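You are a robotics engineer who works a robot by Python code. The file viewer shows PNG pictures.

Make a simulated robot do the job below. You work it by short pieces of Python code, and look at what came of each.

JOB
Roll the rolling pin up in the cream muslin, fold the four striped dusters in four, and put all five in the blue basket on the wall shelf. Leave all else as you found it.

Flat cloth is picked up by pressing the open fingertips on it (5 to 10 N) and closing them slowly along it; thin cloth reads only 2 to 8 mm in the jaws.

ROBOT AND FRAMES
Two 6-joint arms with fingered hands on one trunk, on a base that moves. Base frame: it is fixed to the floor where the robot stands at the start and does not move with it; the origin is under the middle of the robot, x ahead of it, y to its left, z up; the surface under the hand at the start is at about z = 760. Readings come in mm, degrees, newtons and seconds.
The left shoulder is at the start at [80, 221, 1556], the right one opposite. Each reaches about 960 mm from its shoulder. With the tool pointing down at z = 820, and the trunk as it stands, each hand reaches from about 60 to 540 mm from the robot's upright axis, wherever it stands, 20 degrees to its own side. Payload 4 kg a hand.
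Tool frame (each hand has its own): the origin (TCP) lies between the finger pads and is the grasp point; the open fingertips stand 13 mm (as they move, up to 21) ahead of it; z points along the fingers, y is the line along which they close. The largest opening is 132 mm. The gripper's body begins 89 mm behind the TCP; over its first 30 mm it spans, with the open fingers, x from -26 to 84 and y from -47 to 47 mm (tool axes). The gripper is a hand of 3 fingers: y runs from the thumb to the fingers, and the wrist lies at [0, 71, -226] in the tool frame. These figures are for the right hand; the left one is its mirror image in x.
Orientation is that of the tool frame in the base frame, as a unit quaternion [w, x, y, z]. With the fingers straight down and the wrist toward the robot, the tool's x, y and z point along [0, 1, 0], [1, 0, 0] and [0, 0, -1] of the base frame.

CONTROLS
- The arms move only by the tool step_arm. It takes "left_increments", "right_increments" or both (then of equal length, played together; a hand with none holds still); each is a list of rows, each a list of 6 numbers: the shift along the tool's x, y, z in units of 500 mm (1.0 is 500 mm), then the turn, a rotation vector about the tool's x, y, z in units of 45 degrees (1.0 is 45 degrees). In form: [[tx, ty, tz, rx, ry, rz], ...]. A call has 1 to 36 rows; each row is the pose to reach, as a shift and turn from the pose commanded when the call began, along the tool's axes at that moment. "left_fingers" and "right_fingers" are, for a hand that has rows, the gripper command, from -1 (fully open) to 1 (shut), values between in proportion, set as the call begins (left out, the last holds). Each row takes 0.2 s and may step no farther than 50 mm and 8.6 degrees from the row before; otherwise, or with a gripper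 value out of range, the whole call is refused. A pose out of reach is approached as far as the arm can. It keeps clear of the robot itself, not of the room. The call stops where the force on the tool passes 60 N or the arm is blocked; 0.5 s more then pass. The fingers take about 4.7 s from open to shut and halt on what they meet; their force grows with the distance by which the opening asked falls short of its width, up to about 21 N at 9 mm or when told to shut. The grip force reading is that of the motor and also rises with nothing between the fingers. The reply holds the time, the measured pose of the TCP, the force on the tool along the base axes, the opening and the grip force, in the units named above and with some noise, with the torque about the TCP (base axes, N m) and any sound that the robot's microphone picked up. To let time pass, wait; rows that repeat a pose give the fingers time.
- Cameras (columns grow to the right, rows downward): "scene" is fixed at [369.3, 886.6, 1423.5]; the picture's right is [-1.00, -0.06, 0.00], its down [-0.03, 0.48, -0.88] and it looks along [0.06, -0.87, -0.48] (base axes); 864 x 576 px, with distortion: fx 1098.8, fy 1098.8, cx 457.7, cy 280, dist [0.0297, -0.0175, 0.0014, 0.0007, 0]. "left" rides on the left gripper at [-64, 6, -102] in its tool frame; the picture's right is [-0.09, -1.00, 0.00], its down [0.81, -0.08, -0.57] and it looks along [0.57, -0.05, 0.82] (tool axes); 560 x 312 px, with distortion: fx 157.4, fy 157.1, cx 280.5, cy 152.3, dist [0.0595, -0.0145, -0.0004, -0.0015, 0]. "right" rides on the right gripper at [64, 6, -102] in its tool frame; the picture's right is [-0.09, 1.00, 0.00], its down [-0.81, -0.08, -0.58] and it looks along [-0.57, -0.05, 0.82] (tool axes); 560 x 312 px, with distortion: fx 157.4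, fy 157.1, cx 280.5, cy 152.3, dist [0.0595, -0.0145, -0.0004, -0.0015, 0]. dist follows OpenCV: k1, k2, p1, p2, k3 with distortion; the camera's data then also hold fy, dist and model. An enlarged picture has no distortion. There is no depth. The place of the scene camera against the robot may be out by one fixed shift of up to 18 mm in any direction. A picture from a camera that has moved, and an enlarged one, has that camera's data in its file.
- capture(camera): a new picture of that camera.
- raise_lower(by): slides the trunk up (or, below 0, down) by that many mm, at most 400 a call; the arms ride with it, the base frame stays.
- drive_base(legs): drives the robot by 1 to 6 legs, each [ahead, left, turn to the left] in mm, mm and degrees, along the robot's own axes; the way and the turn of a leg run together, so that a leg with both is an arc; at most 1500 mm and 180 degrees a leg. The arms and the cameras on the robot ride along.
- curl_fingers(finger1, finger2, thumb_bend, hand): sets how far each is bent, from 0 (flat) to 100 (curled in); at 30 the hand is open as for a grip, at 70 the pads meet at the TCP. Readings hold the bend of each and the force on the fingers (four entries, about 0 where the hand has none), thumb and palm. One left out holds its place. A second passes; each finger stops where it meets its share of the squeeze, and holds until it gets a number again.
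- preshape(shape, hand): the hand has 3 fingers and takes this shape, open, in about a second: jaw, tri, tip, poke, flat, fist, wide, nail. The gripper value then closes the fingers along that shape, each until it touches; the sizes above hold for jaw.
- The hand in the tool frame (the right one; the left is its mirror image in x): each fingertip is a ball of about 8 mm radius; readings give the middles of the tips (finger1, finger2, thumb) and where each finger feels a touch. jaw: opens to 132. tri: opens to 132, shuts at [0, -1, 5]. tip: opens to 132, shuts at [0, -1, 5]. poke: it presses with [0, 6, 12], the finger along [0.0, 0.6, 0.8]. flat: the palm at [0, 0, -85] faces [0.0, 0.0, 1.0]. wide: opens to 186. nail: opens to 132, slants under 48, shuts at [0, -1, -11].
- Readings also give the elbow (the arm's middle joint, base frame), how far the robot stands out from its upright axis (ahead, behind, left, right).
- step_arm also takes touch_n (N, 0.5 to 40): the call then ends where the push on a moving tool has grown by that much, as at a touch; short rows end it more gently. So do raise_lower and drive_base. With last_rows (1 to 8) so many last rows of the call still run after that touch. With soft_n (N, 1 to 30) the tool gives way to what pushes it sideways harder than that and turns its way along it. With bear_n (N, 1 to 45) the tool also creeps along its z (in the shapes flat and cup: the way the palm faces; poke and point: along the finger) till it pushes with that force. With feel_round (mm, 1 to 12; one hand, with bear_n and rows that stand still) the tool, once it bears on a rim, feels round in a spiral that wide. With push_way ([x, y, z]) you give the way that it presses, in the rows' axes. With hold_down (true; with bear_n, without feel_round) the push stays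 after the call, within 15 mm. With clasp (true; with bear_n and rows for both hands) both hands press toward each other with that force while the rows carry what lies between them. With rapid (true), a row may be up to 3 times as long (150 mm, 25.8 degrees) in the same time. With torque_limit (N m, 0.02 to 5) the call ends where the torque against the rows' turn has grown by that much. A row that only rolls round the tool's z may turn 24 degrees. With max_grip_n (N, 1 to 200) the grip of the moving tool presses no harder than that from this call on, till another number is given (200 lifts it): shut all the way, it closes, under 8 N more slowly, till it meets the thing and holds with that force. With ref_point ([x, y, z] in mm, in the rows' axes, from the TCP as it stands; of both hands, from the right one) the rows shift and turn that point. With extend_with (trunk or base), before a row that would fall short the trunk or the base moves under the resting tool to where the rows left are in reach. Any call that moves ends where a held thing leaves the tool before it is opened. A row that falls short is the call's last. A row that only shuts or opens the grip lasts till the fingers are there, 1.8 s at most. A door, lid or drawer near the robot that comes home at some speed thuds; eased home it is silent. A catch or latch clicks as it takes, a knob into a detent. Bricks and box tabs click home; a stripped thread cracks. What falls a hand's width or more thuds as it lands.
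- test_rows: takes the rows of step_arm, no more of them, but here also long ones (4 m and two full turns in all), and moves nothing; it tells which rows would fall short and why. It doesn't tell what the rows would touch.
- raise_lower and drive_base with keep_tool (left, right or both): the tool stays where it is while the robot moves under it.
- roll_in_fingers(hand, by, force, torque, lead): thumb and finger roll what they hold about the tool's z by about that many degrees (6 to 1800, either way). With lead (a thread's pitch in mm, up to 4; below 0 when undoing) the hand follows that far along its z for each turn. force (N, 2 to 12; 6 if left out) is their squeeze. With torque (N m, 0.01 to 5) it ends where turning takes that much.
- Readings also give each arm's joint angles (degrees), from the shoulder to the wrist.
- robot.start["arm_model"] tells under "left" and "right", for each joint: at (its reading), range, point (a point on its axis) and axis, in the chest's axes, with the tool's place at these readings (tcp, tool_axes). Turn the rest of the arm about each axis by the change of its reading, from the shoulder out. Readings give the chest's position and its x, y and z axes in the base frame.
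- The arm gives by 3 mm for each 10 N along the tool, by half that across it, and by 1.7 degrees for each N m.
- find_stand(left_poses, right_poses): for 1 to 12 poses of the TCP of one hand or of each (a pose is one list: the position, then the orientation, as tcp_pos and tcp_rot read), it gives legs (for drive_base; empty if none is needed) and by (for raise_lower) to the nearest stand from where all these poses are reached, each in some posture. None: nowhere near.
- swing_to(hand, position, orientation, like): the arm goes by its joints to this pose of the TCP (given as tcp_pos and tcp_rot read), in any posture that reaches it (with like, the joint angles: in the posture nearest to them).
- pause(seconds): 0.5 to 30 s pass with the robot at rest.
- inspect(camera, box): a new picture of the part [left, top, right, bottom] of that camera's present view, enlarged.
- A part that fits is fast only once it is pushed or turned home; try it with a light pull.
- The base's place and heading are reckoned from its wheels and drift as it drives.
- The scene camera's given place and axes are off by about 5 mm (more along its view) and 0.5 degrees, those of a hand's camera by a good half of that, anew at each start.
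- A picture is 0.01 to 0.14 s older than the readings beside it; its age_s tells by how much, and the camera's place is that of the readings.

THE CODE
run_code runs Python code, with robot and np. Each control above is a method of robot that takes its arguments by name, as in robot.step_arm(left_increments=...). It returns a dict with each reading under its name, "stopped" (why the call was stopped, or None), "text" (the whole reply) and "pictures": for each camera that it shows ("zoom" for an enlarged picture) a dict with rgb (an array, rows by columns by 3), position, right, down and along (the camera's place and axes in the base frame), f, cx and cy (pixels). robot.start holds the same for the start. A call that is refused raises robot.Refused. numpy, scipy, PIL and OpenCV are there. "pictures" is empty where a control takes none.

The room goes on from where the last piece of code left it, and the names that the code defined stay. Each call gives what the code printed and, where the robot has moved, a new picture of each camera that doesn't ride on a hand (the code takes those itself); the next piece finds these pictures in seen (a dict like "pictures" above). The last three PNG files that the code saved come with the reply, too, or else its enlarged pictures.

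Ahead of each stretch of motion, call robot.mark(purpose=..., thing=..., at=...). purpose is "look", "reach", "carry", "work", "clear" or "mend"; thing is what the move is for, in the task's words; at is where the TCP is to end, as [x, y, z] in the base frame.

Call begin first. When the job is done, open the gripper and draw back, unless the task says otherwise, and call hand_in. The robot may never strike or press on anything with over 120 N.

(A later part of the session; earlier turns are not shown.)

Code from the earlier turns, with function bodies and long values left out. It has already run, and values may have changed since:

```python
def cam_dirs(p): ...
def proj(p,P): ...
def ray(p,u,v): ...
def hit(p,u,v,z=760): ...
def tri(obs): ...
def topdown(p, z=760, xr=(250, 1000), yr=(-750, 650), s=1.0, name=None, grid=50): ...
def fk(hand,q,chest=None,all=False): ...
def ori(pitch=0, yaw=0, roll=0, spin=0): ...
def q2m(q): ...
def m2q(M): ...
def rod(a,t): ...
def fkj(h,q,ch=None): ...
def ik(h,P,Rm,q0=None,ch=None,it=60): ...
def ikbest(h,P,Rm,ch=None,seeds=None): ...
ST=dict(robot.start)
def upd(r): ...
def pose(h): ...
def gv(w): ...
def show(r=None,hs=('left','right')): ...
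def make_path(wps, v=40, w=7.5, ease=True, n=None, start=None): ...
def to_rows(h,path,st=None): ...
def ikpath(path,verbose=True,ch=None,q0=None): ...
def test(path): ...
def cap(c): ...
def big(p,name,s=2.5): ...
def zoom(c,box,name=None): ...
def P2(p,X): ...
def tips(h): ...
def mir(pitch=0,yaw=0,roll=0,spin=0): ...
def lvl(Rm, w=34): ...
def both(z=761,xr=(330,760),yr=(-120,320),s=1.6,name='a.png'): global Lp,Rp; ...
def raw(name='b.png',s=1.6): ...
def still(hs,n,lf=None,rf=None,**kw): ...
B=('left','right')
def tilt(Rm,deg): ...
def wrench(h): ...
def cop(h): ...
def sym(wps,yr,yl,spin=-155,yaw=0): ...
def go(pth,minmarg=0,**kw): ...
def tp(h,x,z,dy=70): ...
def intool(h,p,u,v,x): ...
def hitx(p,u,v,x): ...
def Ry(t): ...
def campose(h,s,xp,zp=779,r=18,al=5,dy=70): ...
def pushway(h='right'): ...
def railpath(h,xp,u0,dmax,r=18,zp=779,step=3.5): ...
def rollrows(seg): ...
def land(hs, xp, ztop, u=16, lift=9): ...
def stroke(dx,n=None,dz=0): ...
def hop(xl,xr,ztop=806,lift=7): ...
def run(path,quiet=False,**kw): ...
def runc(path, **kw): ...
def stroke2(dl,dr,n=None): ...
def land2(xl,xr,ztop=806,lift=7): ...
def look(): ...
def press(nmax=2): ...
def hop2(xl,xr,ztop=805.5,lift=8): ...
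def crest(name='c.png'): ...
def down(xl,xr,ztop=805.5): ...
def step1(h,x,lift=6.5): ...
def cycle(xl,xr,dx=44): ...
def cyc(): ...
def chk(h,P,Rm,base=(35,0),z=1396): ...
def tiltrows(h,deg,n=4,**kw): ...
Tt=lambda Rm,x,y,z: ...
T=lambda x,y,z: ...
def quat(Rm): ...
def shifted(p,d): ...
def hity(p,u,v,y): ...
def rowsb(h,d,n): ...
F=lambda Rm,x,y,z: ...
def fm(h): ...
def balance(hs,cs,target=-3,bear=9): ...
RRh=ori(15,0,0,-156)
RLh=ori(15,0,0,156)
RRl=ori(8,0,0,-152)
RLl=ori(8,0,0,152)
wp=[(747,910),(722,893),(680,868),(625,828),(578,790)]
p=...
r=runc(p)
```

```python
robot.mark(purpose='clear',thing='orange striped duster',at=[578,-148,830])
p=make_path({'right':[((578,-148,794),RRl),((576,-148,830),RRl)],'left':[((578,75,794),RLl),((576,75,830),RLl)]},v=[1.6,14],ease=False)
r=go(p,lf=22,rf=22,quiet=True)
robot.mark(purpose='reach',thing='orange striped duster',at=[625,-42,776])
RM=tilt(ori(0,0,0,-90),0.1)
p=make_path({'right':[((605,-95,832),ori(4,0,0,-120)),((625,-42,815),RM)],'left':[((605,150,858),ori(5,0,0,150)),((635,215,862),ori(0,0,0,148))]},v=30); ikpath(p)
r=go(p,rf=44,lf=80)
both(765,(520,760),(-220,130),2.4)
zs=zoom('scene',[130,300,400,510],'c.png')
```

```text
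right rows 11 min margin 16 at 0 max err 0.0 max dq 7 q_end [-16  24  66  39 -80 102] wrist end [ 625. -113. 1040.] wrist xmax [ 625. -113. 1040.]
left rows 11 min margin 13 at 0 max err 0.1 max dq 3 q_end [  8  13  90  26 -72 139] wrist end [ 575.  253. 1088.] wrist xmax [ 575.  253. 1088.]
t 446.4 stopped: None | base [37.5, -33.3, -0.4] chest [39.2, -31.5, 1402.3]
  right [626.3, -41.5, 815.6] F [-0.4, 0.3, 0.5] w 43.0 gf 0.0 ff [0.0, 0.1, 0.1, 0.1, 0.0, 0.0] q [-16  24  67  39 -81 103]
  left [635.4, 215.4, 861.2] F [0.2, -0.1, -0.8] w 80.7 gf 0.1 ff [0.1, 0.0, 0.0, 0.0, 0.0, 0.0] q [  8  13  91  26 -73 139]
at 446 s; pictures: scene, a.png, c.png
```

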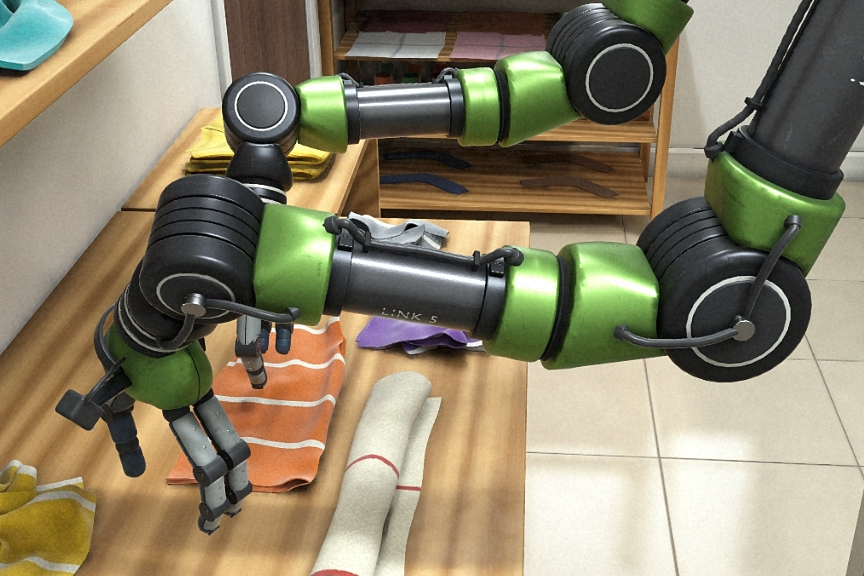

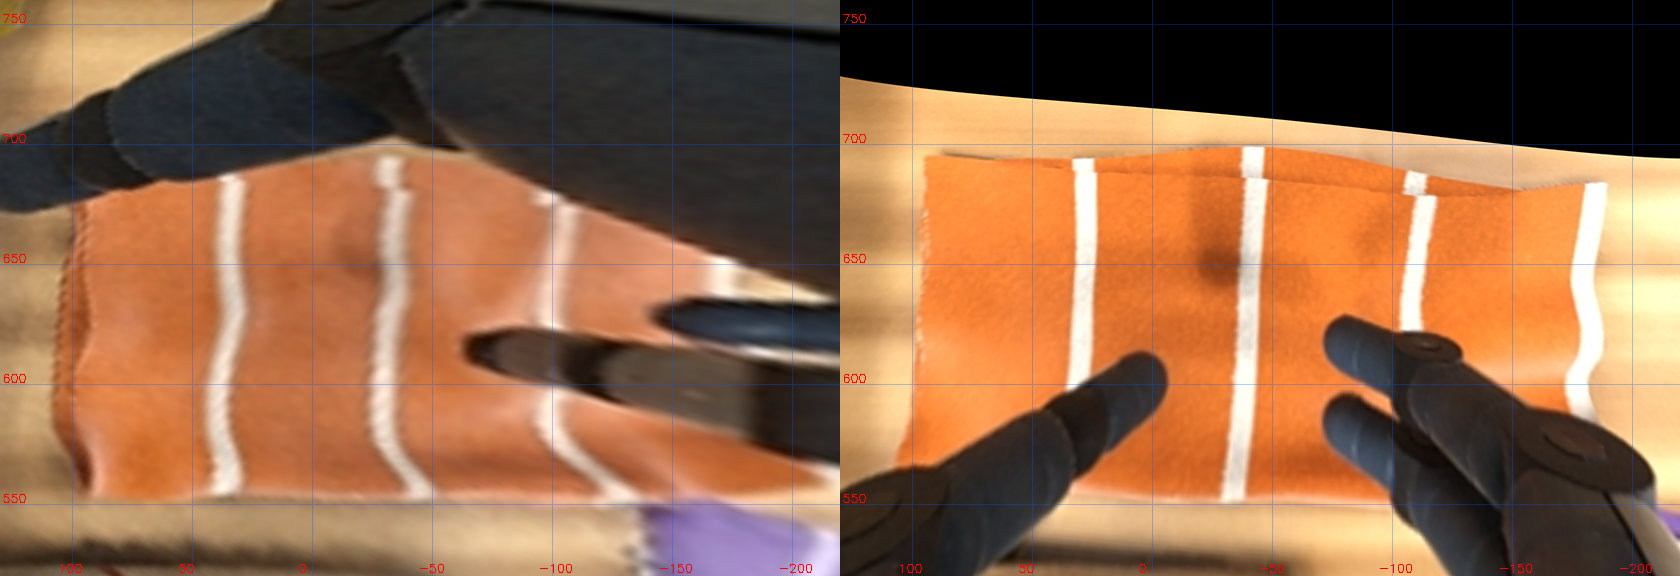

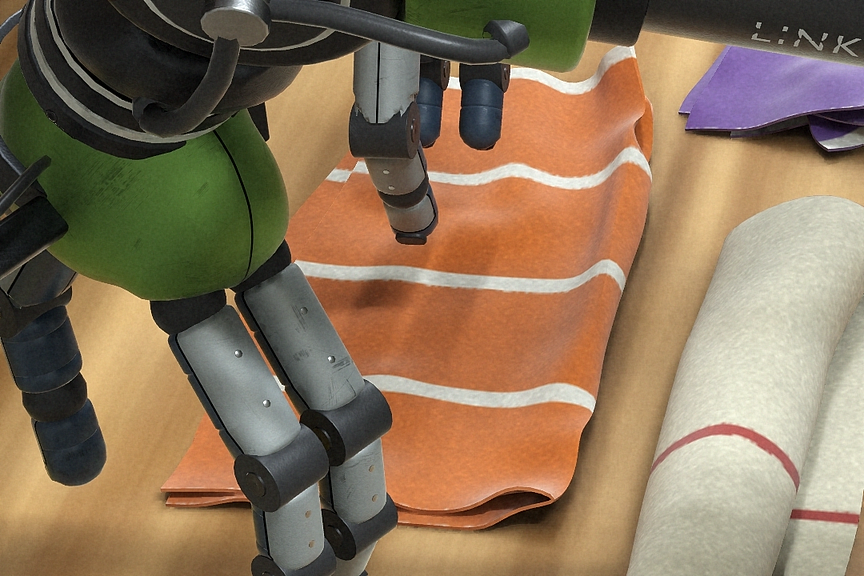

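```python
RM=tilt(ori(0,0,0,-92),0.1)
p=make_path({'right':[((622,-44,790),RM),((622,-44,777),RM)]},v=13,ease=False)
r=go(p,quiet=True); Z0={h:wrench(h) for h in B}
r=still(['right'],5,bear_n=9); cs={'right':cop('right')}; print(cs)
cs=balance(['right'],cs)
if abs(cs['right']['y']+3)<16:
    r=still(['right'],7,rf=0,bear_n=9,max_grip_n=10); print(ST['right_fingertips'])
Rp=cap('right'); topdown(Rp,765,(520,740),(-200,120),2.6,'a.png')
zs=zoom('scene',[130,300,400,510],'c.png')
```

```text
t 449.0 stopped: None | base [37.5, -33.4, -0.4] chest [37.5, -31.6, 1402.4]
  right [621.7, -44.2, 775.7] F [-2.6, -0.7, 9.6] w 44.5 gf 0.1 ff [0.0, 0.0, 0.0, 0.0, 0.1, 0.0] q [-16  24  61  39 -74 100]
{'right': {'f': array([-2.3,  1. , -9. ]), 'm': array([ 0.008, -0.05 , -0.01 ]), 'y': np.float64(-2.4), 'x': np.float64(-2.2)}}
t 453.2 stopped: None | base [37.5, -33.3, -0.4] chest [37.6, -31.8, 1402.4]
  right [622.9, -44.2, 775.4] F [-0.6, -1.6, 9.8] w 3.1 gf 10.2 ff [0.0, 0.1, 0.1, 0.0, 0.0, 0.0] q [-16  24  60  39 -74 100]
[[11.8, 5.3, 5.3], [-12.6, 3.2, 4.6], [0.5, -14.1, 2.8]]
at 453 s; pictures: scene, a.png, c.png
```

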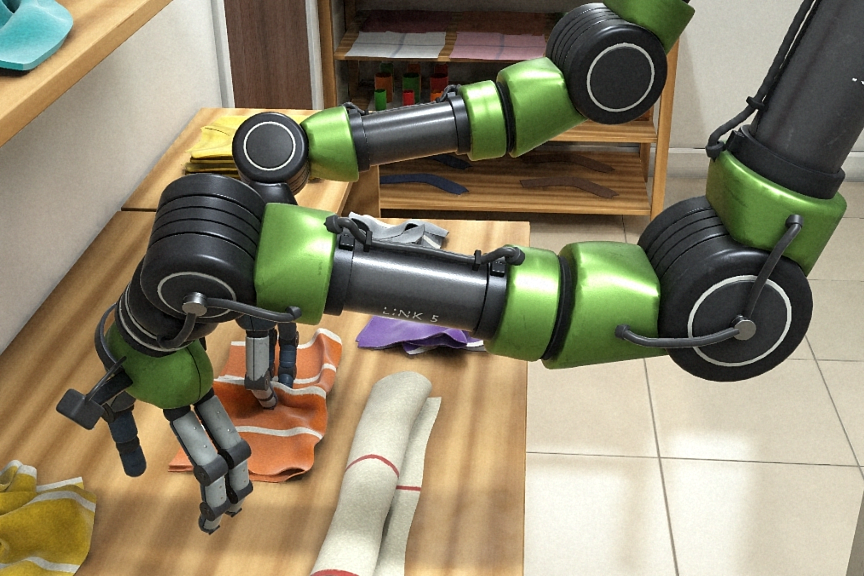

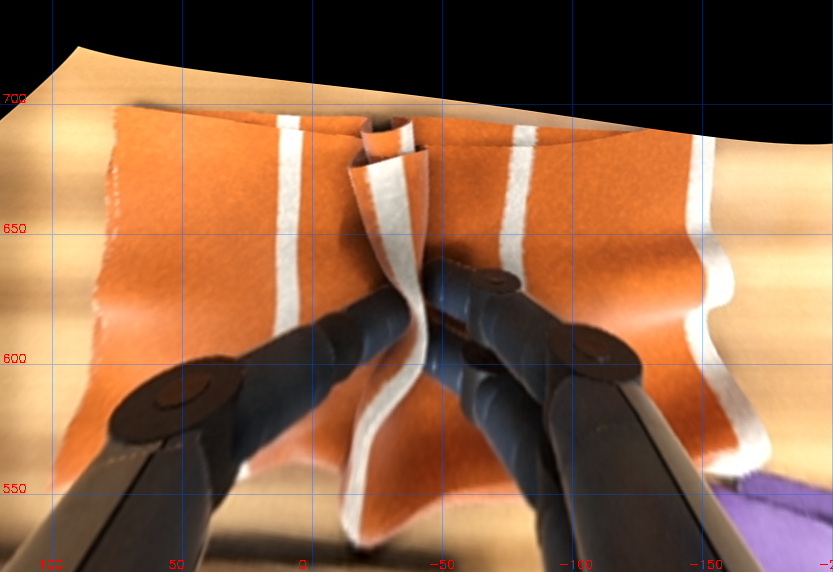

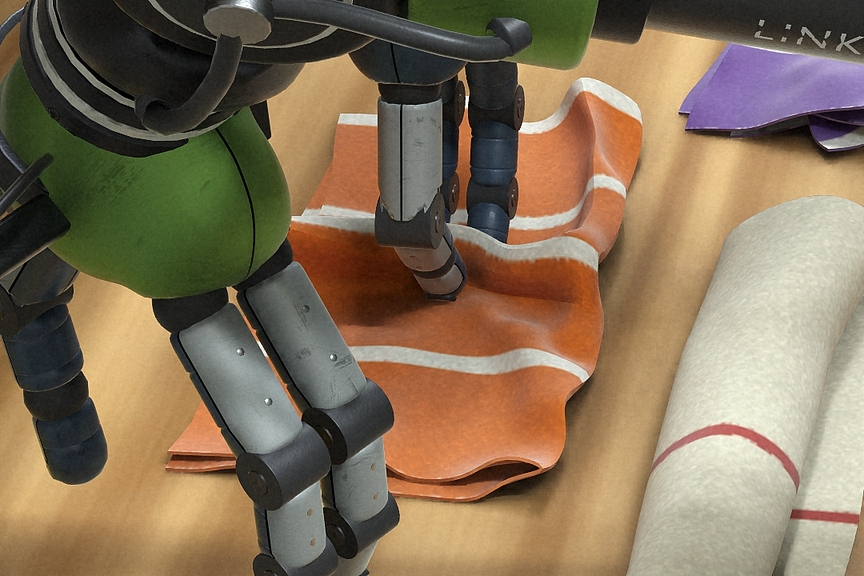

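```python
robot.mark(purpose='work',thing='orange striped duster',at=[625,-60,915])
RM0=ori(0,0,0,-92)
p=make_path({'right':[((623,-44,830),RM0),((625,-55,918),RM0)]},v=[16,22]); ikpath(p)
r=runc(p); show(r,['right'])
Rp=cap('right'); Lp=cap('left'); raw()
zs=zoom('scene',[130,220,400,450],'c.png')
```

```text
right rows 10 min margin 21 at 9 max err 0.1 max dq 3 q_end [-14  24  83  38 -94 113] wrist end [ 622. -126. 1144.] wrist xmax [ 622. -126. 1144.]
t 455.7 stopped: None | base [37.5, -33.4, -0.4] chest [39.2, -31.5, 1402.3]
  right [624.1, -55.5, 914.3] F [-0.2, 0.1, -0.3] w 2.7 gf 10.1 ff [0.1, 0.1, 0.0, 0.0, 0.0, 0.1] q [-14  24  84  38 -94 113]
at 456 s; pictures: scene, b.png, c.png
```

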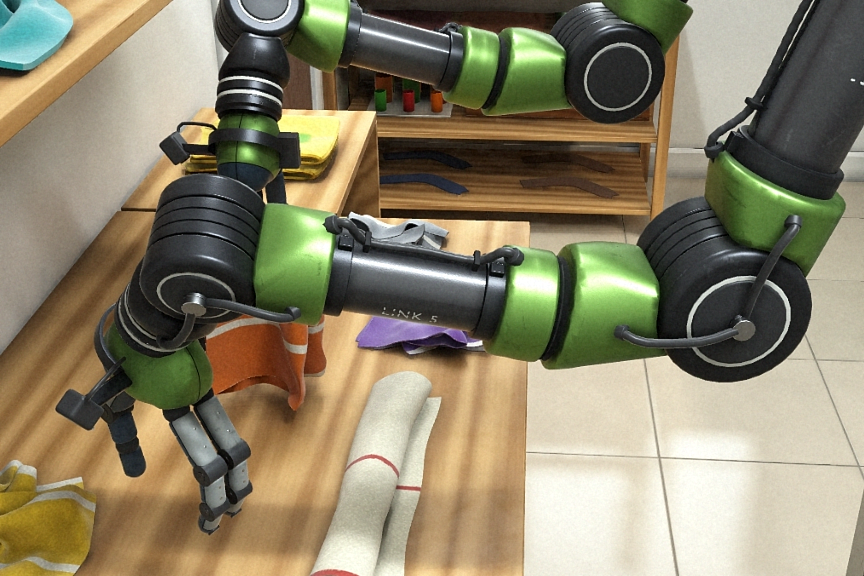

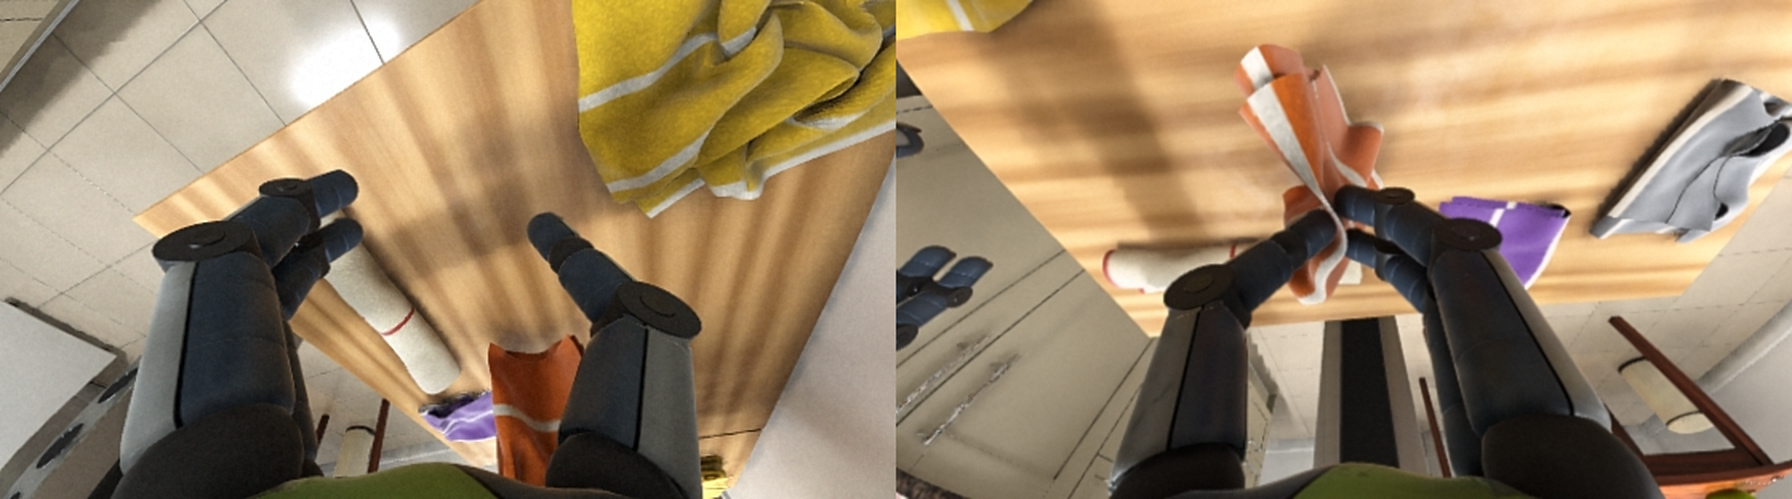

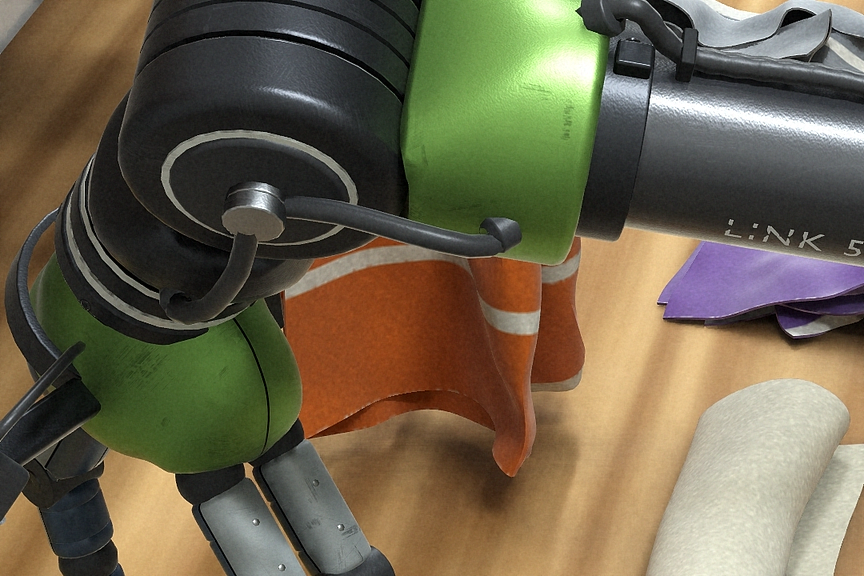

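```python
robot.mark(purpose='work',thing='orange striped duster',at=[632,-255,792])
RMr=ori(0,0,22,-92)
p=make_path({'right':[((630,-68,892),RM0),((632,-115,866),ori(0,0,6,-92)),((632,-185,826),ori(0,0,15,-92)),((632,-255,792),RMr)]},v=[16,20,22,18]); ikpath(p)
r=runc(p); show(r,['right'])
Rp=cap('right'); topdown(Rp,768,(520,740),(-330,-90),3,'a.png')
Lp=cap('left'); uv=proj(Lp,np.array([[632,-190,770.]]))[0]; print(uv)
zl=zoom('left',[int(uv[0])-55,int(uv[1])-35,int(uv[0])+55,min(312,int(uv[1])+35)],'b.png')
zs=zoom('scene',[190,240,390,390],'c.png')
```

```text
right rows 15 min margin 19 at 14 max err 0.0 max dq 4 q_end [ 16  29  47  59 -96  71] wrist end [ 630. -405.  975.] wrist xmax [ 630. -221. 1077.]
t 459.8 stopped: None | base [37.5, -33.3, -0.4] chest [39.3, -32.6, 1402.3]
  right [631.1, -254.9, 790.3] F [-0.2, 0.7, 0.4] w 2.7 gf 9.8 ff [0.0, 0.0, 0.0, 0.0, 0.1, 0.0] q [ 16  28  49  59 -97  72]
[351.35399383 247.14780825]
at 460 s; pictures: scene, a.png, b.png, c.png
```

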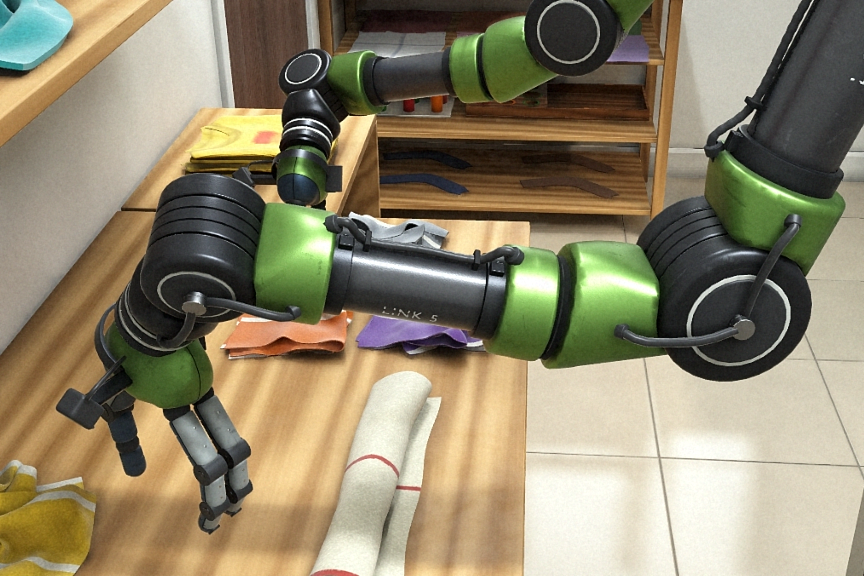

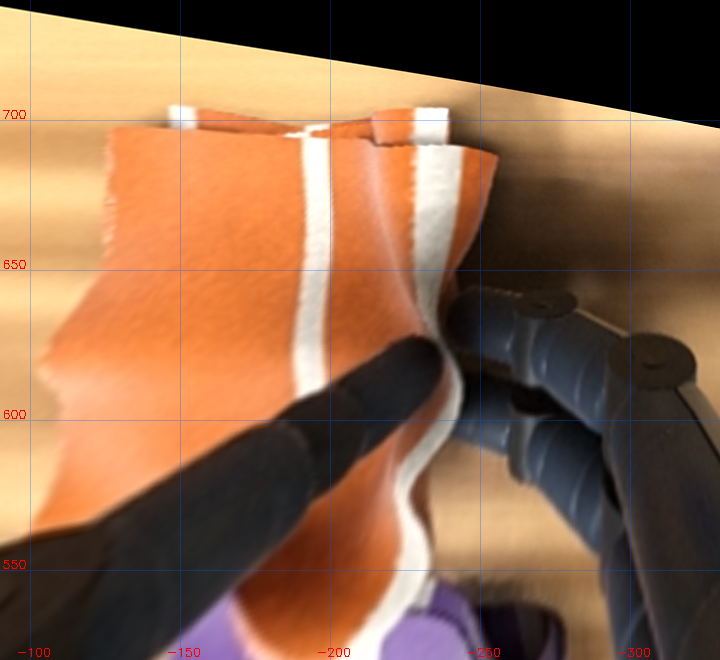

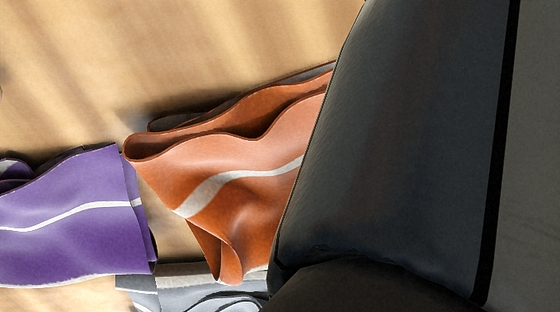

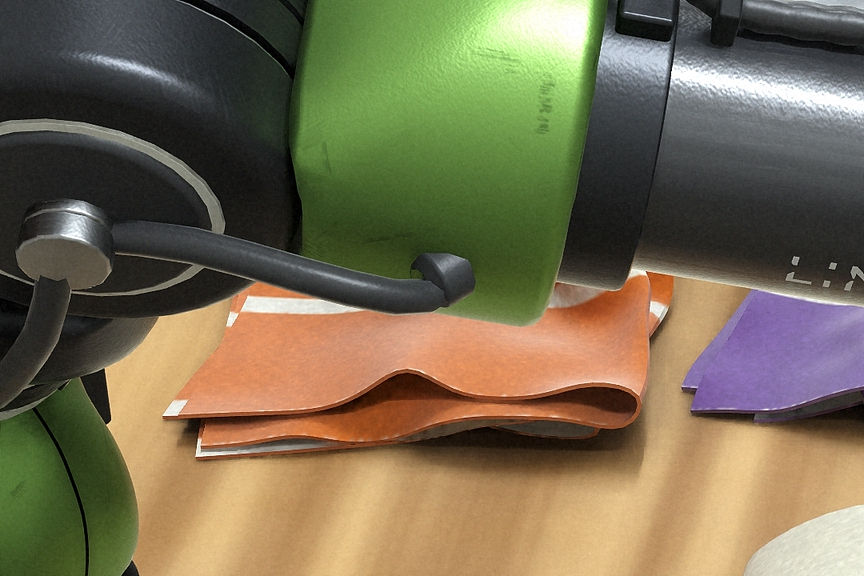

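```python
robot.mark(purpose='clear',thing='orange striped duster',at=[632,-262,855])
p=make_path({'right':[((631,-258,794),RMr),((632,-262,855),ori(0,0,12,-105))]},v=[1.6,18],ease=False)
r=go(p,rf=24,max_grip_n=200,quiet=True)
Rp=cap('right'); topdown(Rp,768,(520,740),(-330,-90),2.5,'c.png')
robot.mark(purpose='reach',thing='yellow striped duster',at=[670,75,862])
r=upd(robot.drive_base(legs=[[0,185,0]],keep_tool='left')); show(r)
p=make_path({'right':[((670,70,862),ori(0,0,0,-150))],'left':[((665,240,860),ori(0,0,0,142))]},v=34)
r=go(p,rf=80)
both(765,(640,940),(20,400),2.2); raw()
```

```text
t 466.0 stopped: None | base [32.2, 145.0, -0.2] chest [40.0, 148.4, 1402.3]
  left [635.0, 211.8, 861.8] F [0.2, 0.0, -0.8] w 80.7 gf 0.1 ff [0.0, 0.1, 0.0, 0.0, 0.0, 0.0] q [-14  14  89  12 -65 162]
  right [633.1, -80.6, 855.7] F [0.0, 0.1, 0.5] w 24.3 gf 0.2 ff [0.0, 0.0, 0.1, 0.0, 0.0, 0.1] q [ 14  21  75  52 -95  98]
t 468.3 stopped: None | base [32.3, 144.9, -0.2] chest [40.1, 149.1, 1402.3]
  right [670.0, 71.0, 862.3] F [-0.2, 0.1, 0.1] w 79.8 gf 0.1 ff [0.0, 0.0, 0.0, 0.2, 0.1, 0.0] q [-13  19  82  12 -63 161]
  left [664.8, 240.9, 859.9] F [0.6, -0.2, 0.0] w 80.7 gf 0.0 ff [0.0, 0.0, 0.0, 0.0, 0.0, 0.0] q [-10  18  83  19 -66 150]
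at 468 s; pictures: scene, c.png, a.png, b.png
```

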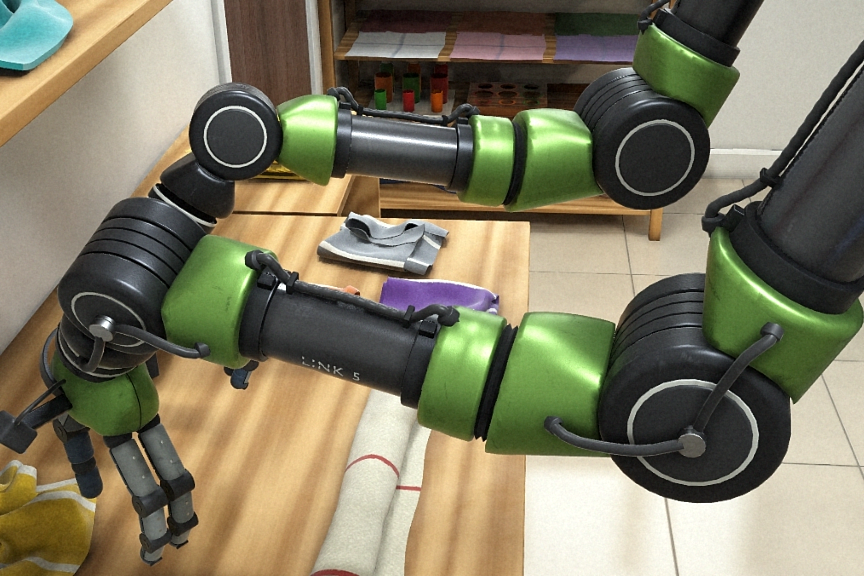

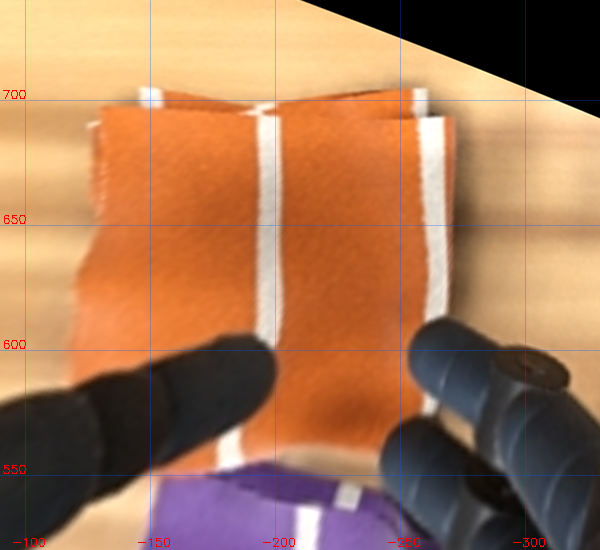

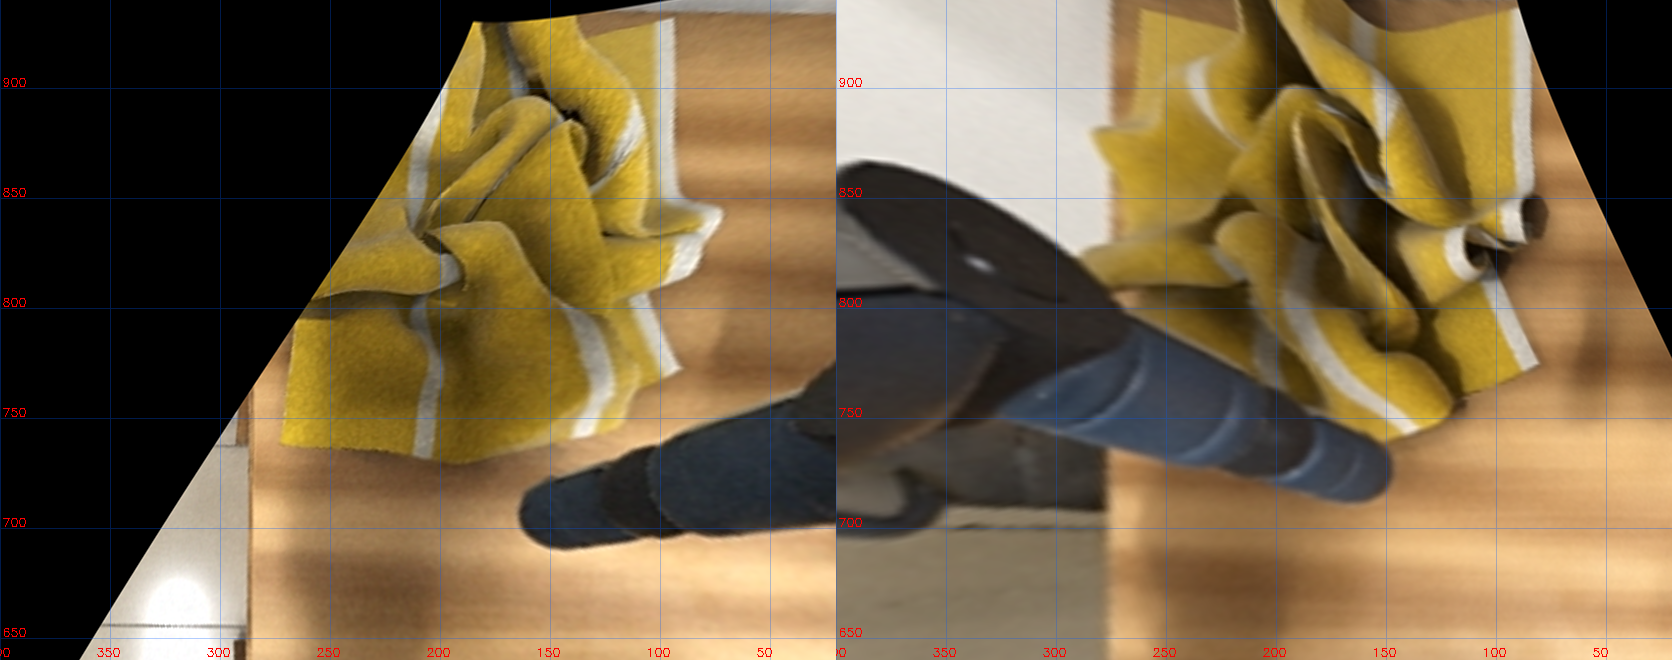

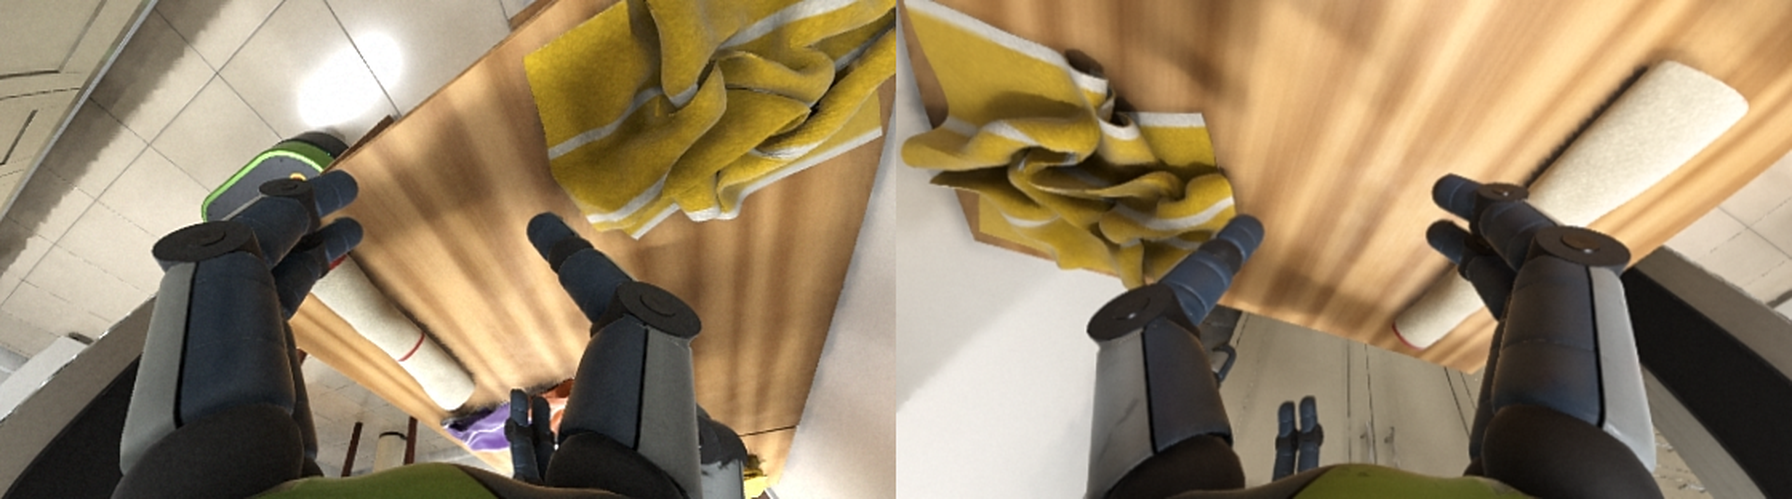

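```python
RdR=tilt(ori(0,0,0,-142),16); RdL=tilt(ori(0,0,0,150),16); RdR2=tilt(ori(0,0,0,-156),16); RdL2=tilt(ori(0,0,0,152),16)
bs=(32.3,144.9)
for z in (1402,1340):
    print(z,chk('right',F(RdR,780,101,771),RdR,base=bs,z=z),chk('left',F(RdL,755,250,771),RdL,base=bs,z=z),chk('right',F(RdR2,592,-15,771),RdR2,base=bs,z=z),chk('left',F(RdL2,596,226,771),RdL2,base=bs,z=z))
p=make_path({'right':[(F(RdR,778,99,858),RdR)],'left':[(F(RdL,754,250,858),RdL)]},v=30); ikpath(p)
```

```text
1402 -- 31 [  -7   38   34 -132   25  -58] 26 [ -4   3  85  28 -38 146] 17 [-14   6  82  21 -35 155]
1340 32 [-12  44  34  43 -32 126] 31 [ -7  32  54  32 -37 140] 19 [ -4   3  96  23 -47 152] 12 [-14   6  93  17 -45 160]
right rows 8 min margin 12 at 0 max err 0.0 max dq 7 q_end [-11  40  45  37 -38 134] wrist end [ 711.   46. 1073.] wrist xmax [ 711.   46. 1073.]
left rows 8 min margin 23 at 0 max err 0.0 max dq 4 q_end [ -8  31  61  28 -41 145] wrist end [ 680.  293. 1073.] wrist xmax [ 680.  293. 1073.]
at 468 s; pictures: none, as the robot has not moved
```

```python
robot.mark(purpose='reach',thing='yellow striped duster',at=[815,129,789])
r=go(p,quiet=True)
r=upd(robot.raise_lower(by=-70)); show(r); print(tips('left').round(1),tips('right').round(1))
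both(763,(700,900),(40,300),3.2)
```

```text
t 471.8 stopped: None | base [32.3, 144.9, -0.2] chest [41.3, 149.3, 1332.3]
  left [793.5, 227.5, 807.0] F [-0.1, -0.1, 1.0] w 80.7 gf 0.1 ff [0.0, 0.0, 0.2, 0.1, 0.0, 0.1] q [ -8  30  63  28 -42 146]
  right [813.6, 126.4, 806.2] F [0.0, 0.0, 0.7] w 80.0 gf 0.1 ff [0.0, 0.1, 0.0, 0.0, 0.0, 0.0] q [-12  39  48  36 -39 135]
[[761.2 260.6 787.7]
 [749.4 239.  789.6]
 [835.5 203.9 817.2]] [[785.6  89.1 788.3]
 [772.5 109.6 787.6]
 [851.3 155.5 816. ]]
at 472 s; pictures: scene, a.png
```

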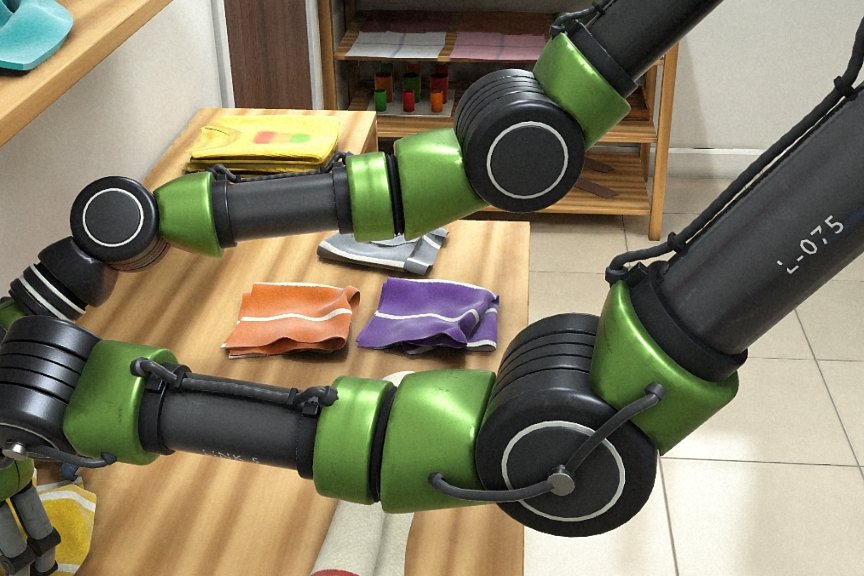

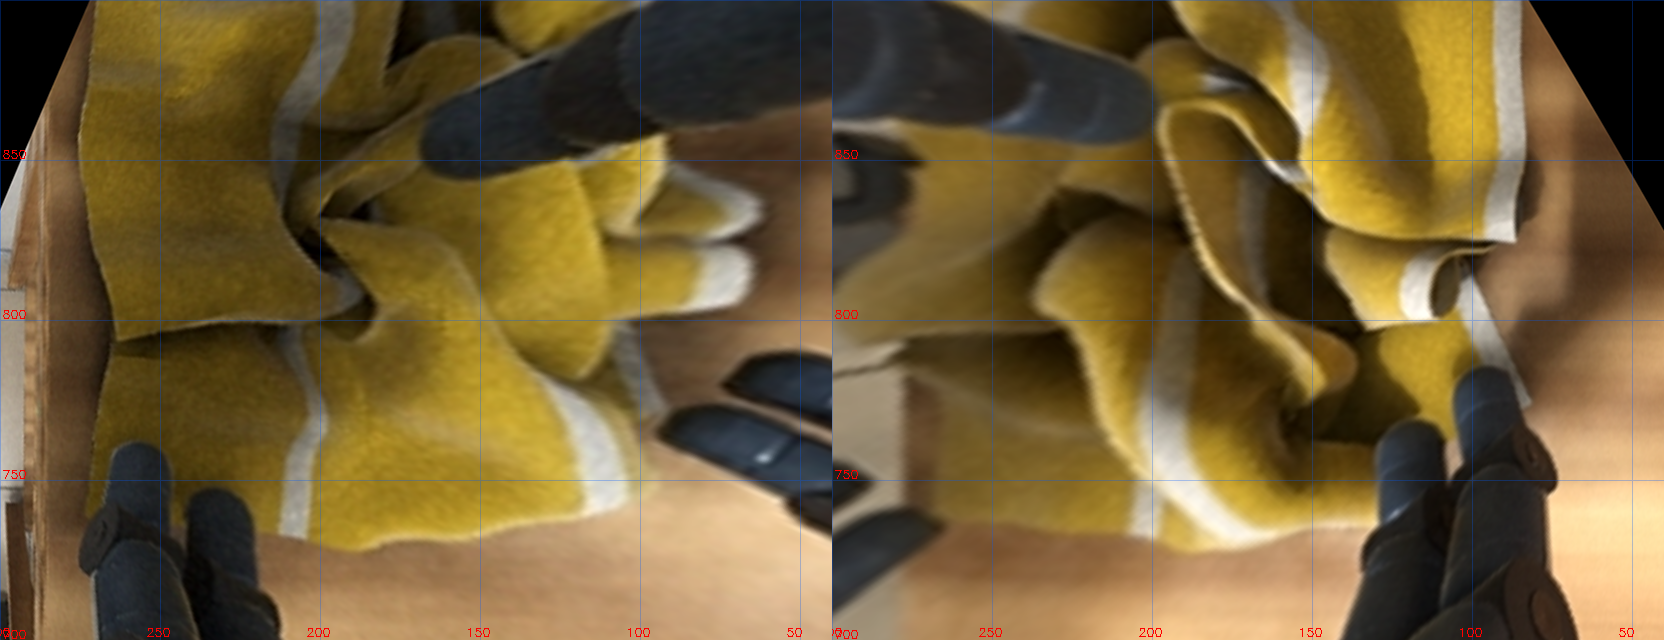

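```python
p=make_path({'right':[(F(RdR,779,101,772),RdR)],'left':[(F(RdL,754,250,772),RdL)]},v=8,ease=False)
r=go(p,quiet=True)
pw=[0.,float(np.sin(np.radians(16))),float(np.cos(np.radians(16)))]
r=still(B,5,bear_n=5,push_way=pw); print(fm('right'),fm('left'))
robot.mark(purpose='work',thing='yellow striped duster',at=[635,5,789])
zr_,zl_=fm('right')[2],fm('left')[2]
p=make_path({'right':[(F(RdR,700,40,zr_),tilt(ori(0,0,0,-150),16)),(F(RdR2,592,-15,zr_),RdR2)],'left':[(F(RdL,690,240,zl_),RdL),(F(RdL2,596,226,zl_),RdL2)]},v=18); ikpath(p)
r=go(p,bear_n=5,push_way=pw); print(fm('right'),fm('left'))
both(763,(540,920),(-80,300),2.2); raw()
```

```text
t 474.5 stopped: None | base [32.3, 144.9, -0.2] chest [39.7, 149.2, 1332.5]
  left [792.3, 227.5, 787.6] F [-0.6, 0.0, 4.3] w 79.6 gf 0.0 ff [0.0, 0.1, 0.0, 0.0, 0.1, 0.0] q [ -8  31  59  30 -39 143]
  right [814.3, 127.9, 788.5] F [0.8, 0.2, 5.3] w 79.6 gf 0.0 ff [0.0, 0.0, 0.0, 0.0, 0.0, 0.0] q [-12  41  42  39 -36 130]
[779.06705125 100.17866669 770.63475435] [753.48091906 249.77877708 769.5518686 ]
right rows 15 min margin 20 at 14 max err 0.0 max dq 7 q_end [ -3   3  98  23 -49 152] wrist end [514. -50. 986.] wrist xmax [707.  45. 986.]
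left rows 15 min margin 11 at 14 max err 0.0 max dq 3 q_end [-14   6  94  16 -46 161] wrist end [521. 266. 985.] wrist xmax [676. 292. 985.]
t 478.2 stopped: None | base [32.3, 144.9, -0.2] chest [38.3, 149.2, 1332.5]
  right [632.9, 2.8, 788.4] F [1.7, 1.2, 5.9] w 80.0 gf 0.0 ff [0.0, 0.0, 0.0, 0.0, 0.0, 0.0] q [ -4   3  98  23 -49 152]
  left [636.1, 205.1, 788.0] F [1.1, 0.7, 5.3] w 80.5 gf 0.0 ff [0.0, 0.1, 0.0, 0.0, 0.0, 0.1] q [-14   5  95  16 -46 161]
[591.99109415 -15.46334507 770.45810353] [596.66551238 226.37688174 770.0775144 ]
at 478 s; pictures: scene, a.png, b.png
```

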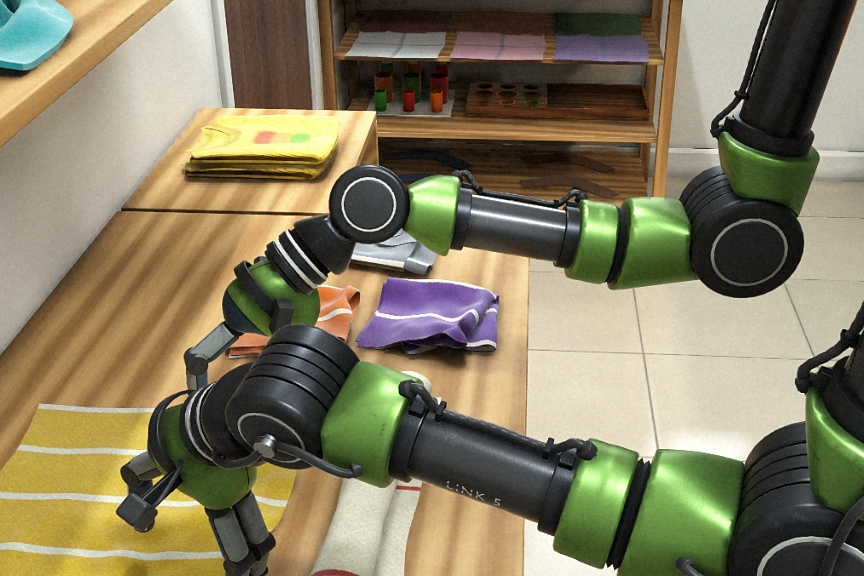

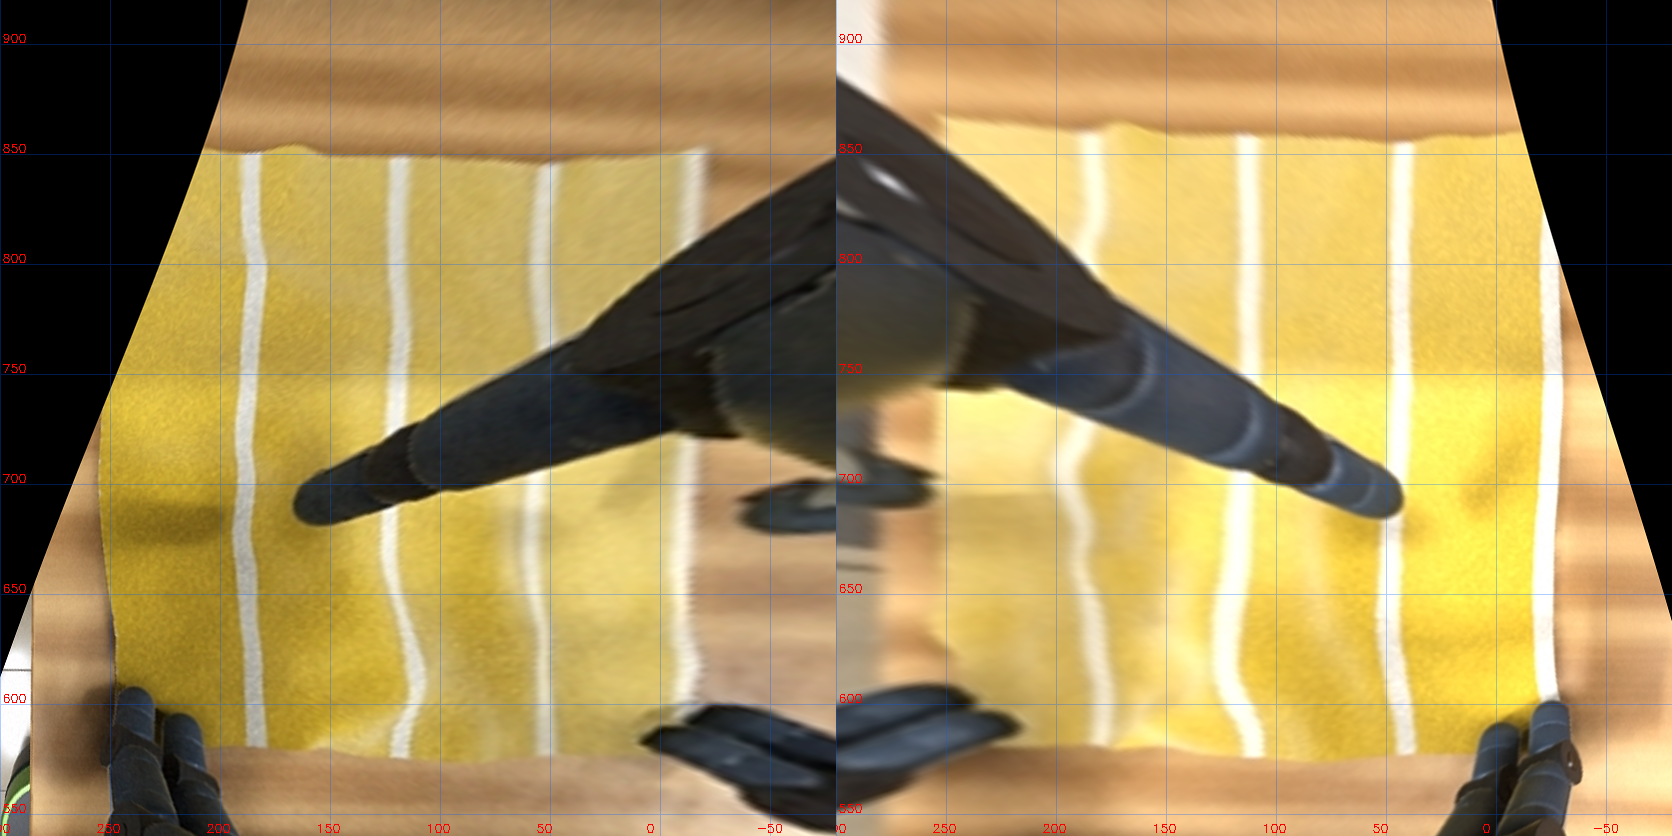

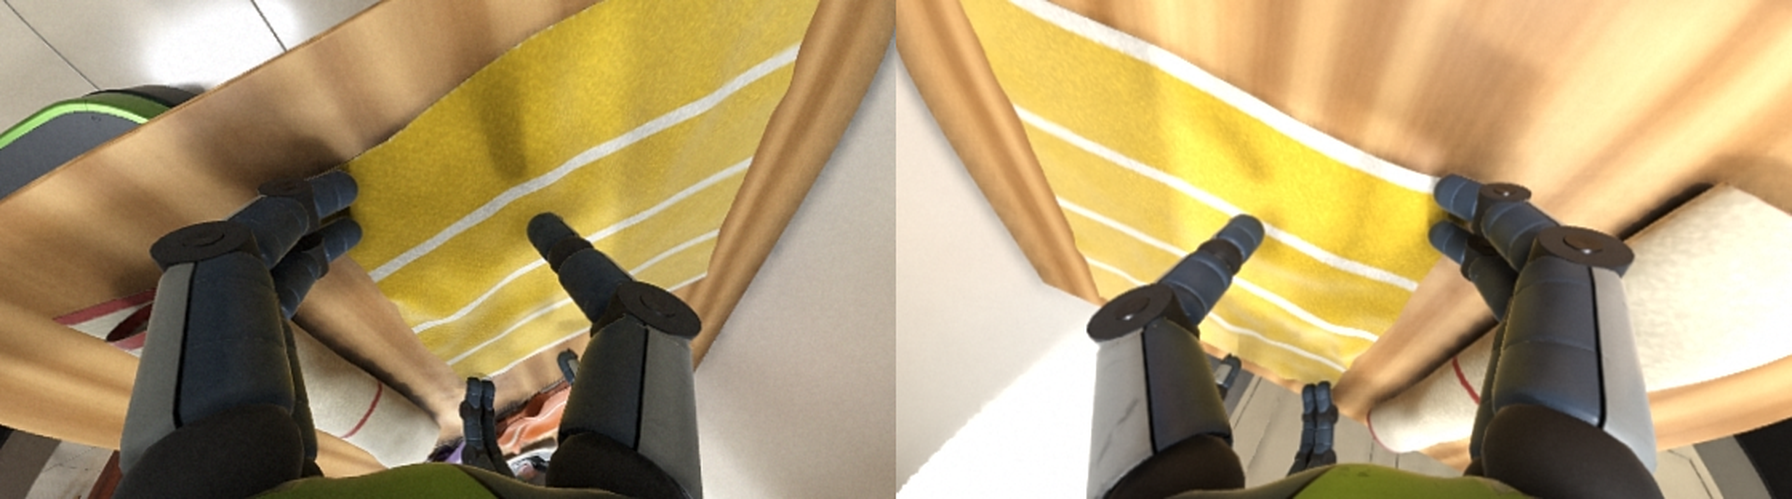

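```python
robot.mark(purpose='reach',thing='yellow striped duster',at=[718,-3,776])
RmR=tilt(ori(0,0,0,-162),-0.8); RmL=tilt(ori(0,0,0,157),-0.5)
p=make_path({'right':[((638,2,812),tilt(ori(0,0,0,-156),14)),((717,-3,800),RmR)],'left':[((641,206,812),tilt(ori(0,0,0,152),14)),((718,228,800),RmL)]},v=[14,24]); ikpath(p)
r=go(p,lf=50,rf=50)
both(763,(540,920),(-80,300),2.2)
```

```text
right rows 8 min margin 7 at 7 max err 0.1 max dq 8 q_end [ -5  26  73   9 -61 165] wrist end [ 653.  -24. 1027.] wrist xmax [ 653.  -24. 1027.]
left rows 8 min margin 5 at 6 max err 0.1 max dq 7 q_end [-12  28  70   8 -59 167] wrist end [ 655.  255. 1026.] wrist xmax [ 655.  255. 1026.]
t 480.4 stopped: None | base [32.3, 144.9, -0.2] chest [40.2, 148.9, 1332.4]
  right [715.9, -3.0, 798.1] F [-0.1, 0.4, 0.2] w 49.4 gf 0.0 ff [0.0, 0.0, 0.0, 0.0, 0.1, 0.0] q [ -5  25  75   9 -61 165]
  left [716.6, 228.1, 797.7] F [0.5, 0.4, -0.5] w 49.4 gf 0.1 ff [0.0, 0.0, 0.0, 0.1, 0.0, 0.0] q [-12  26  72   8 -59 168]
at 480 s; pictures: scene, a.png
```

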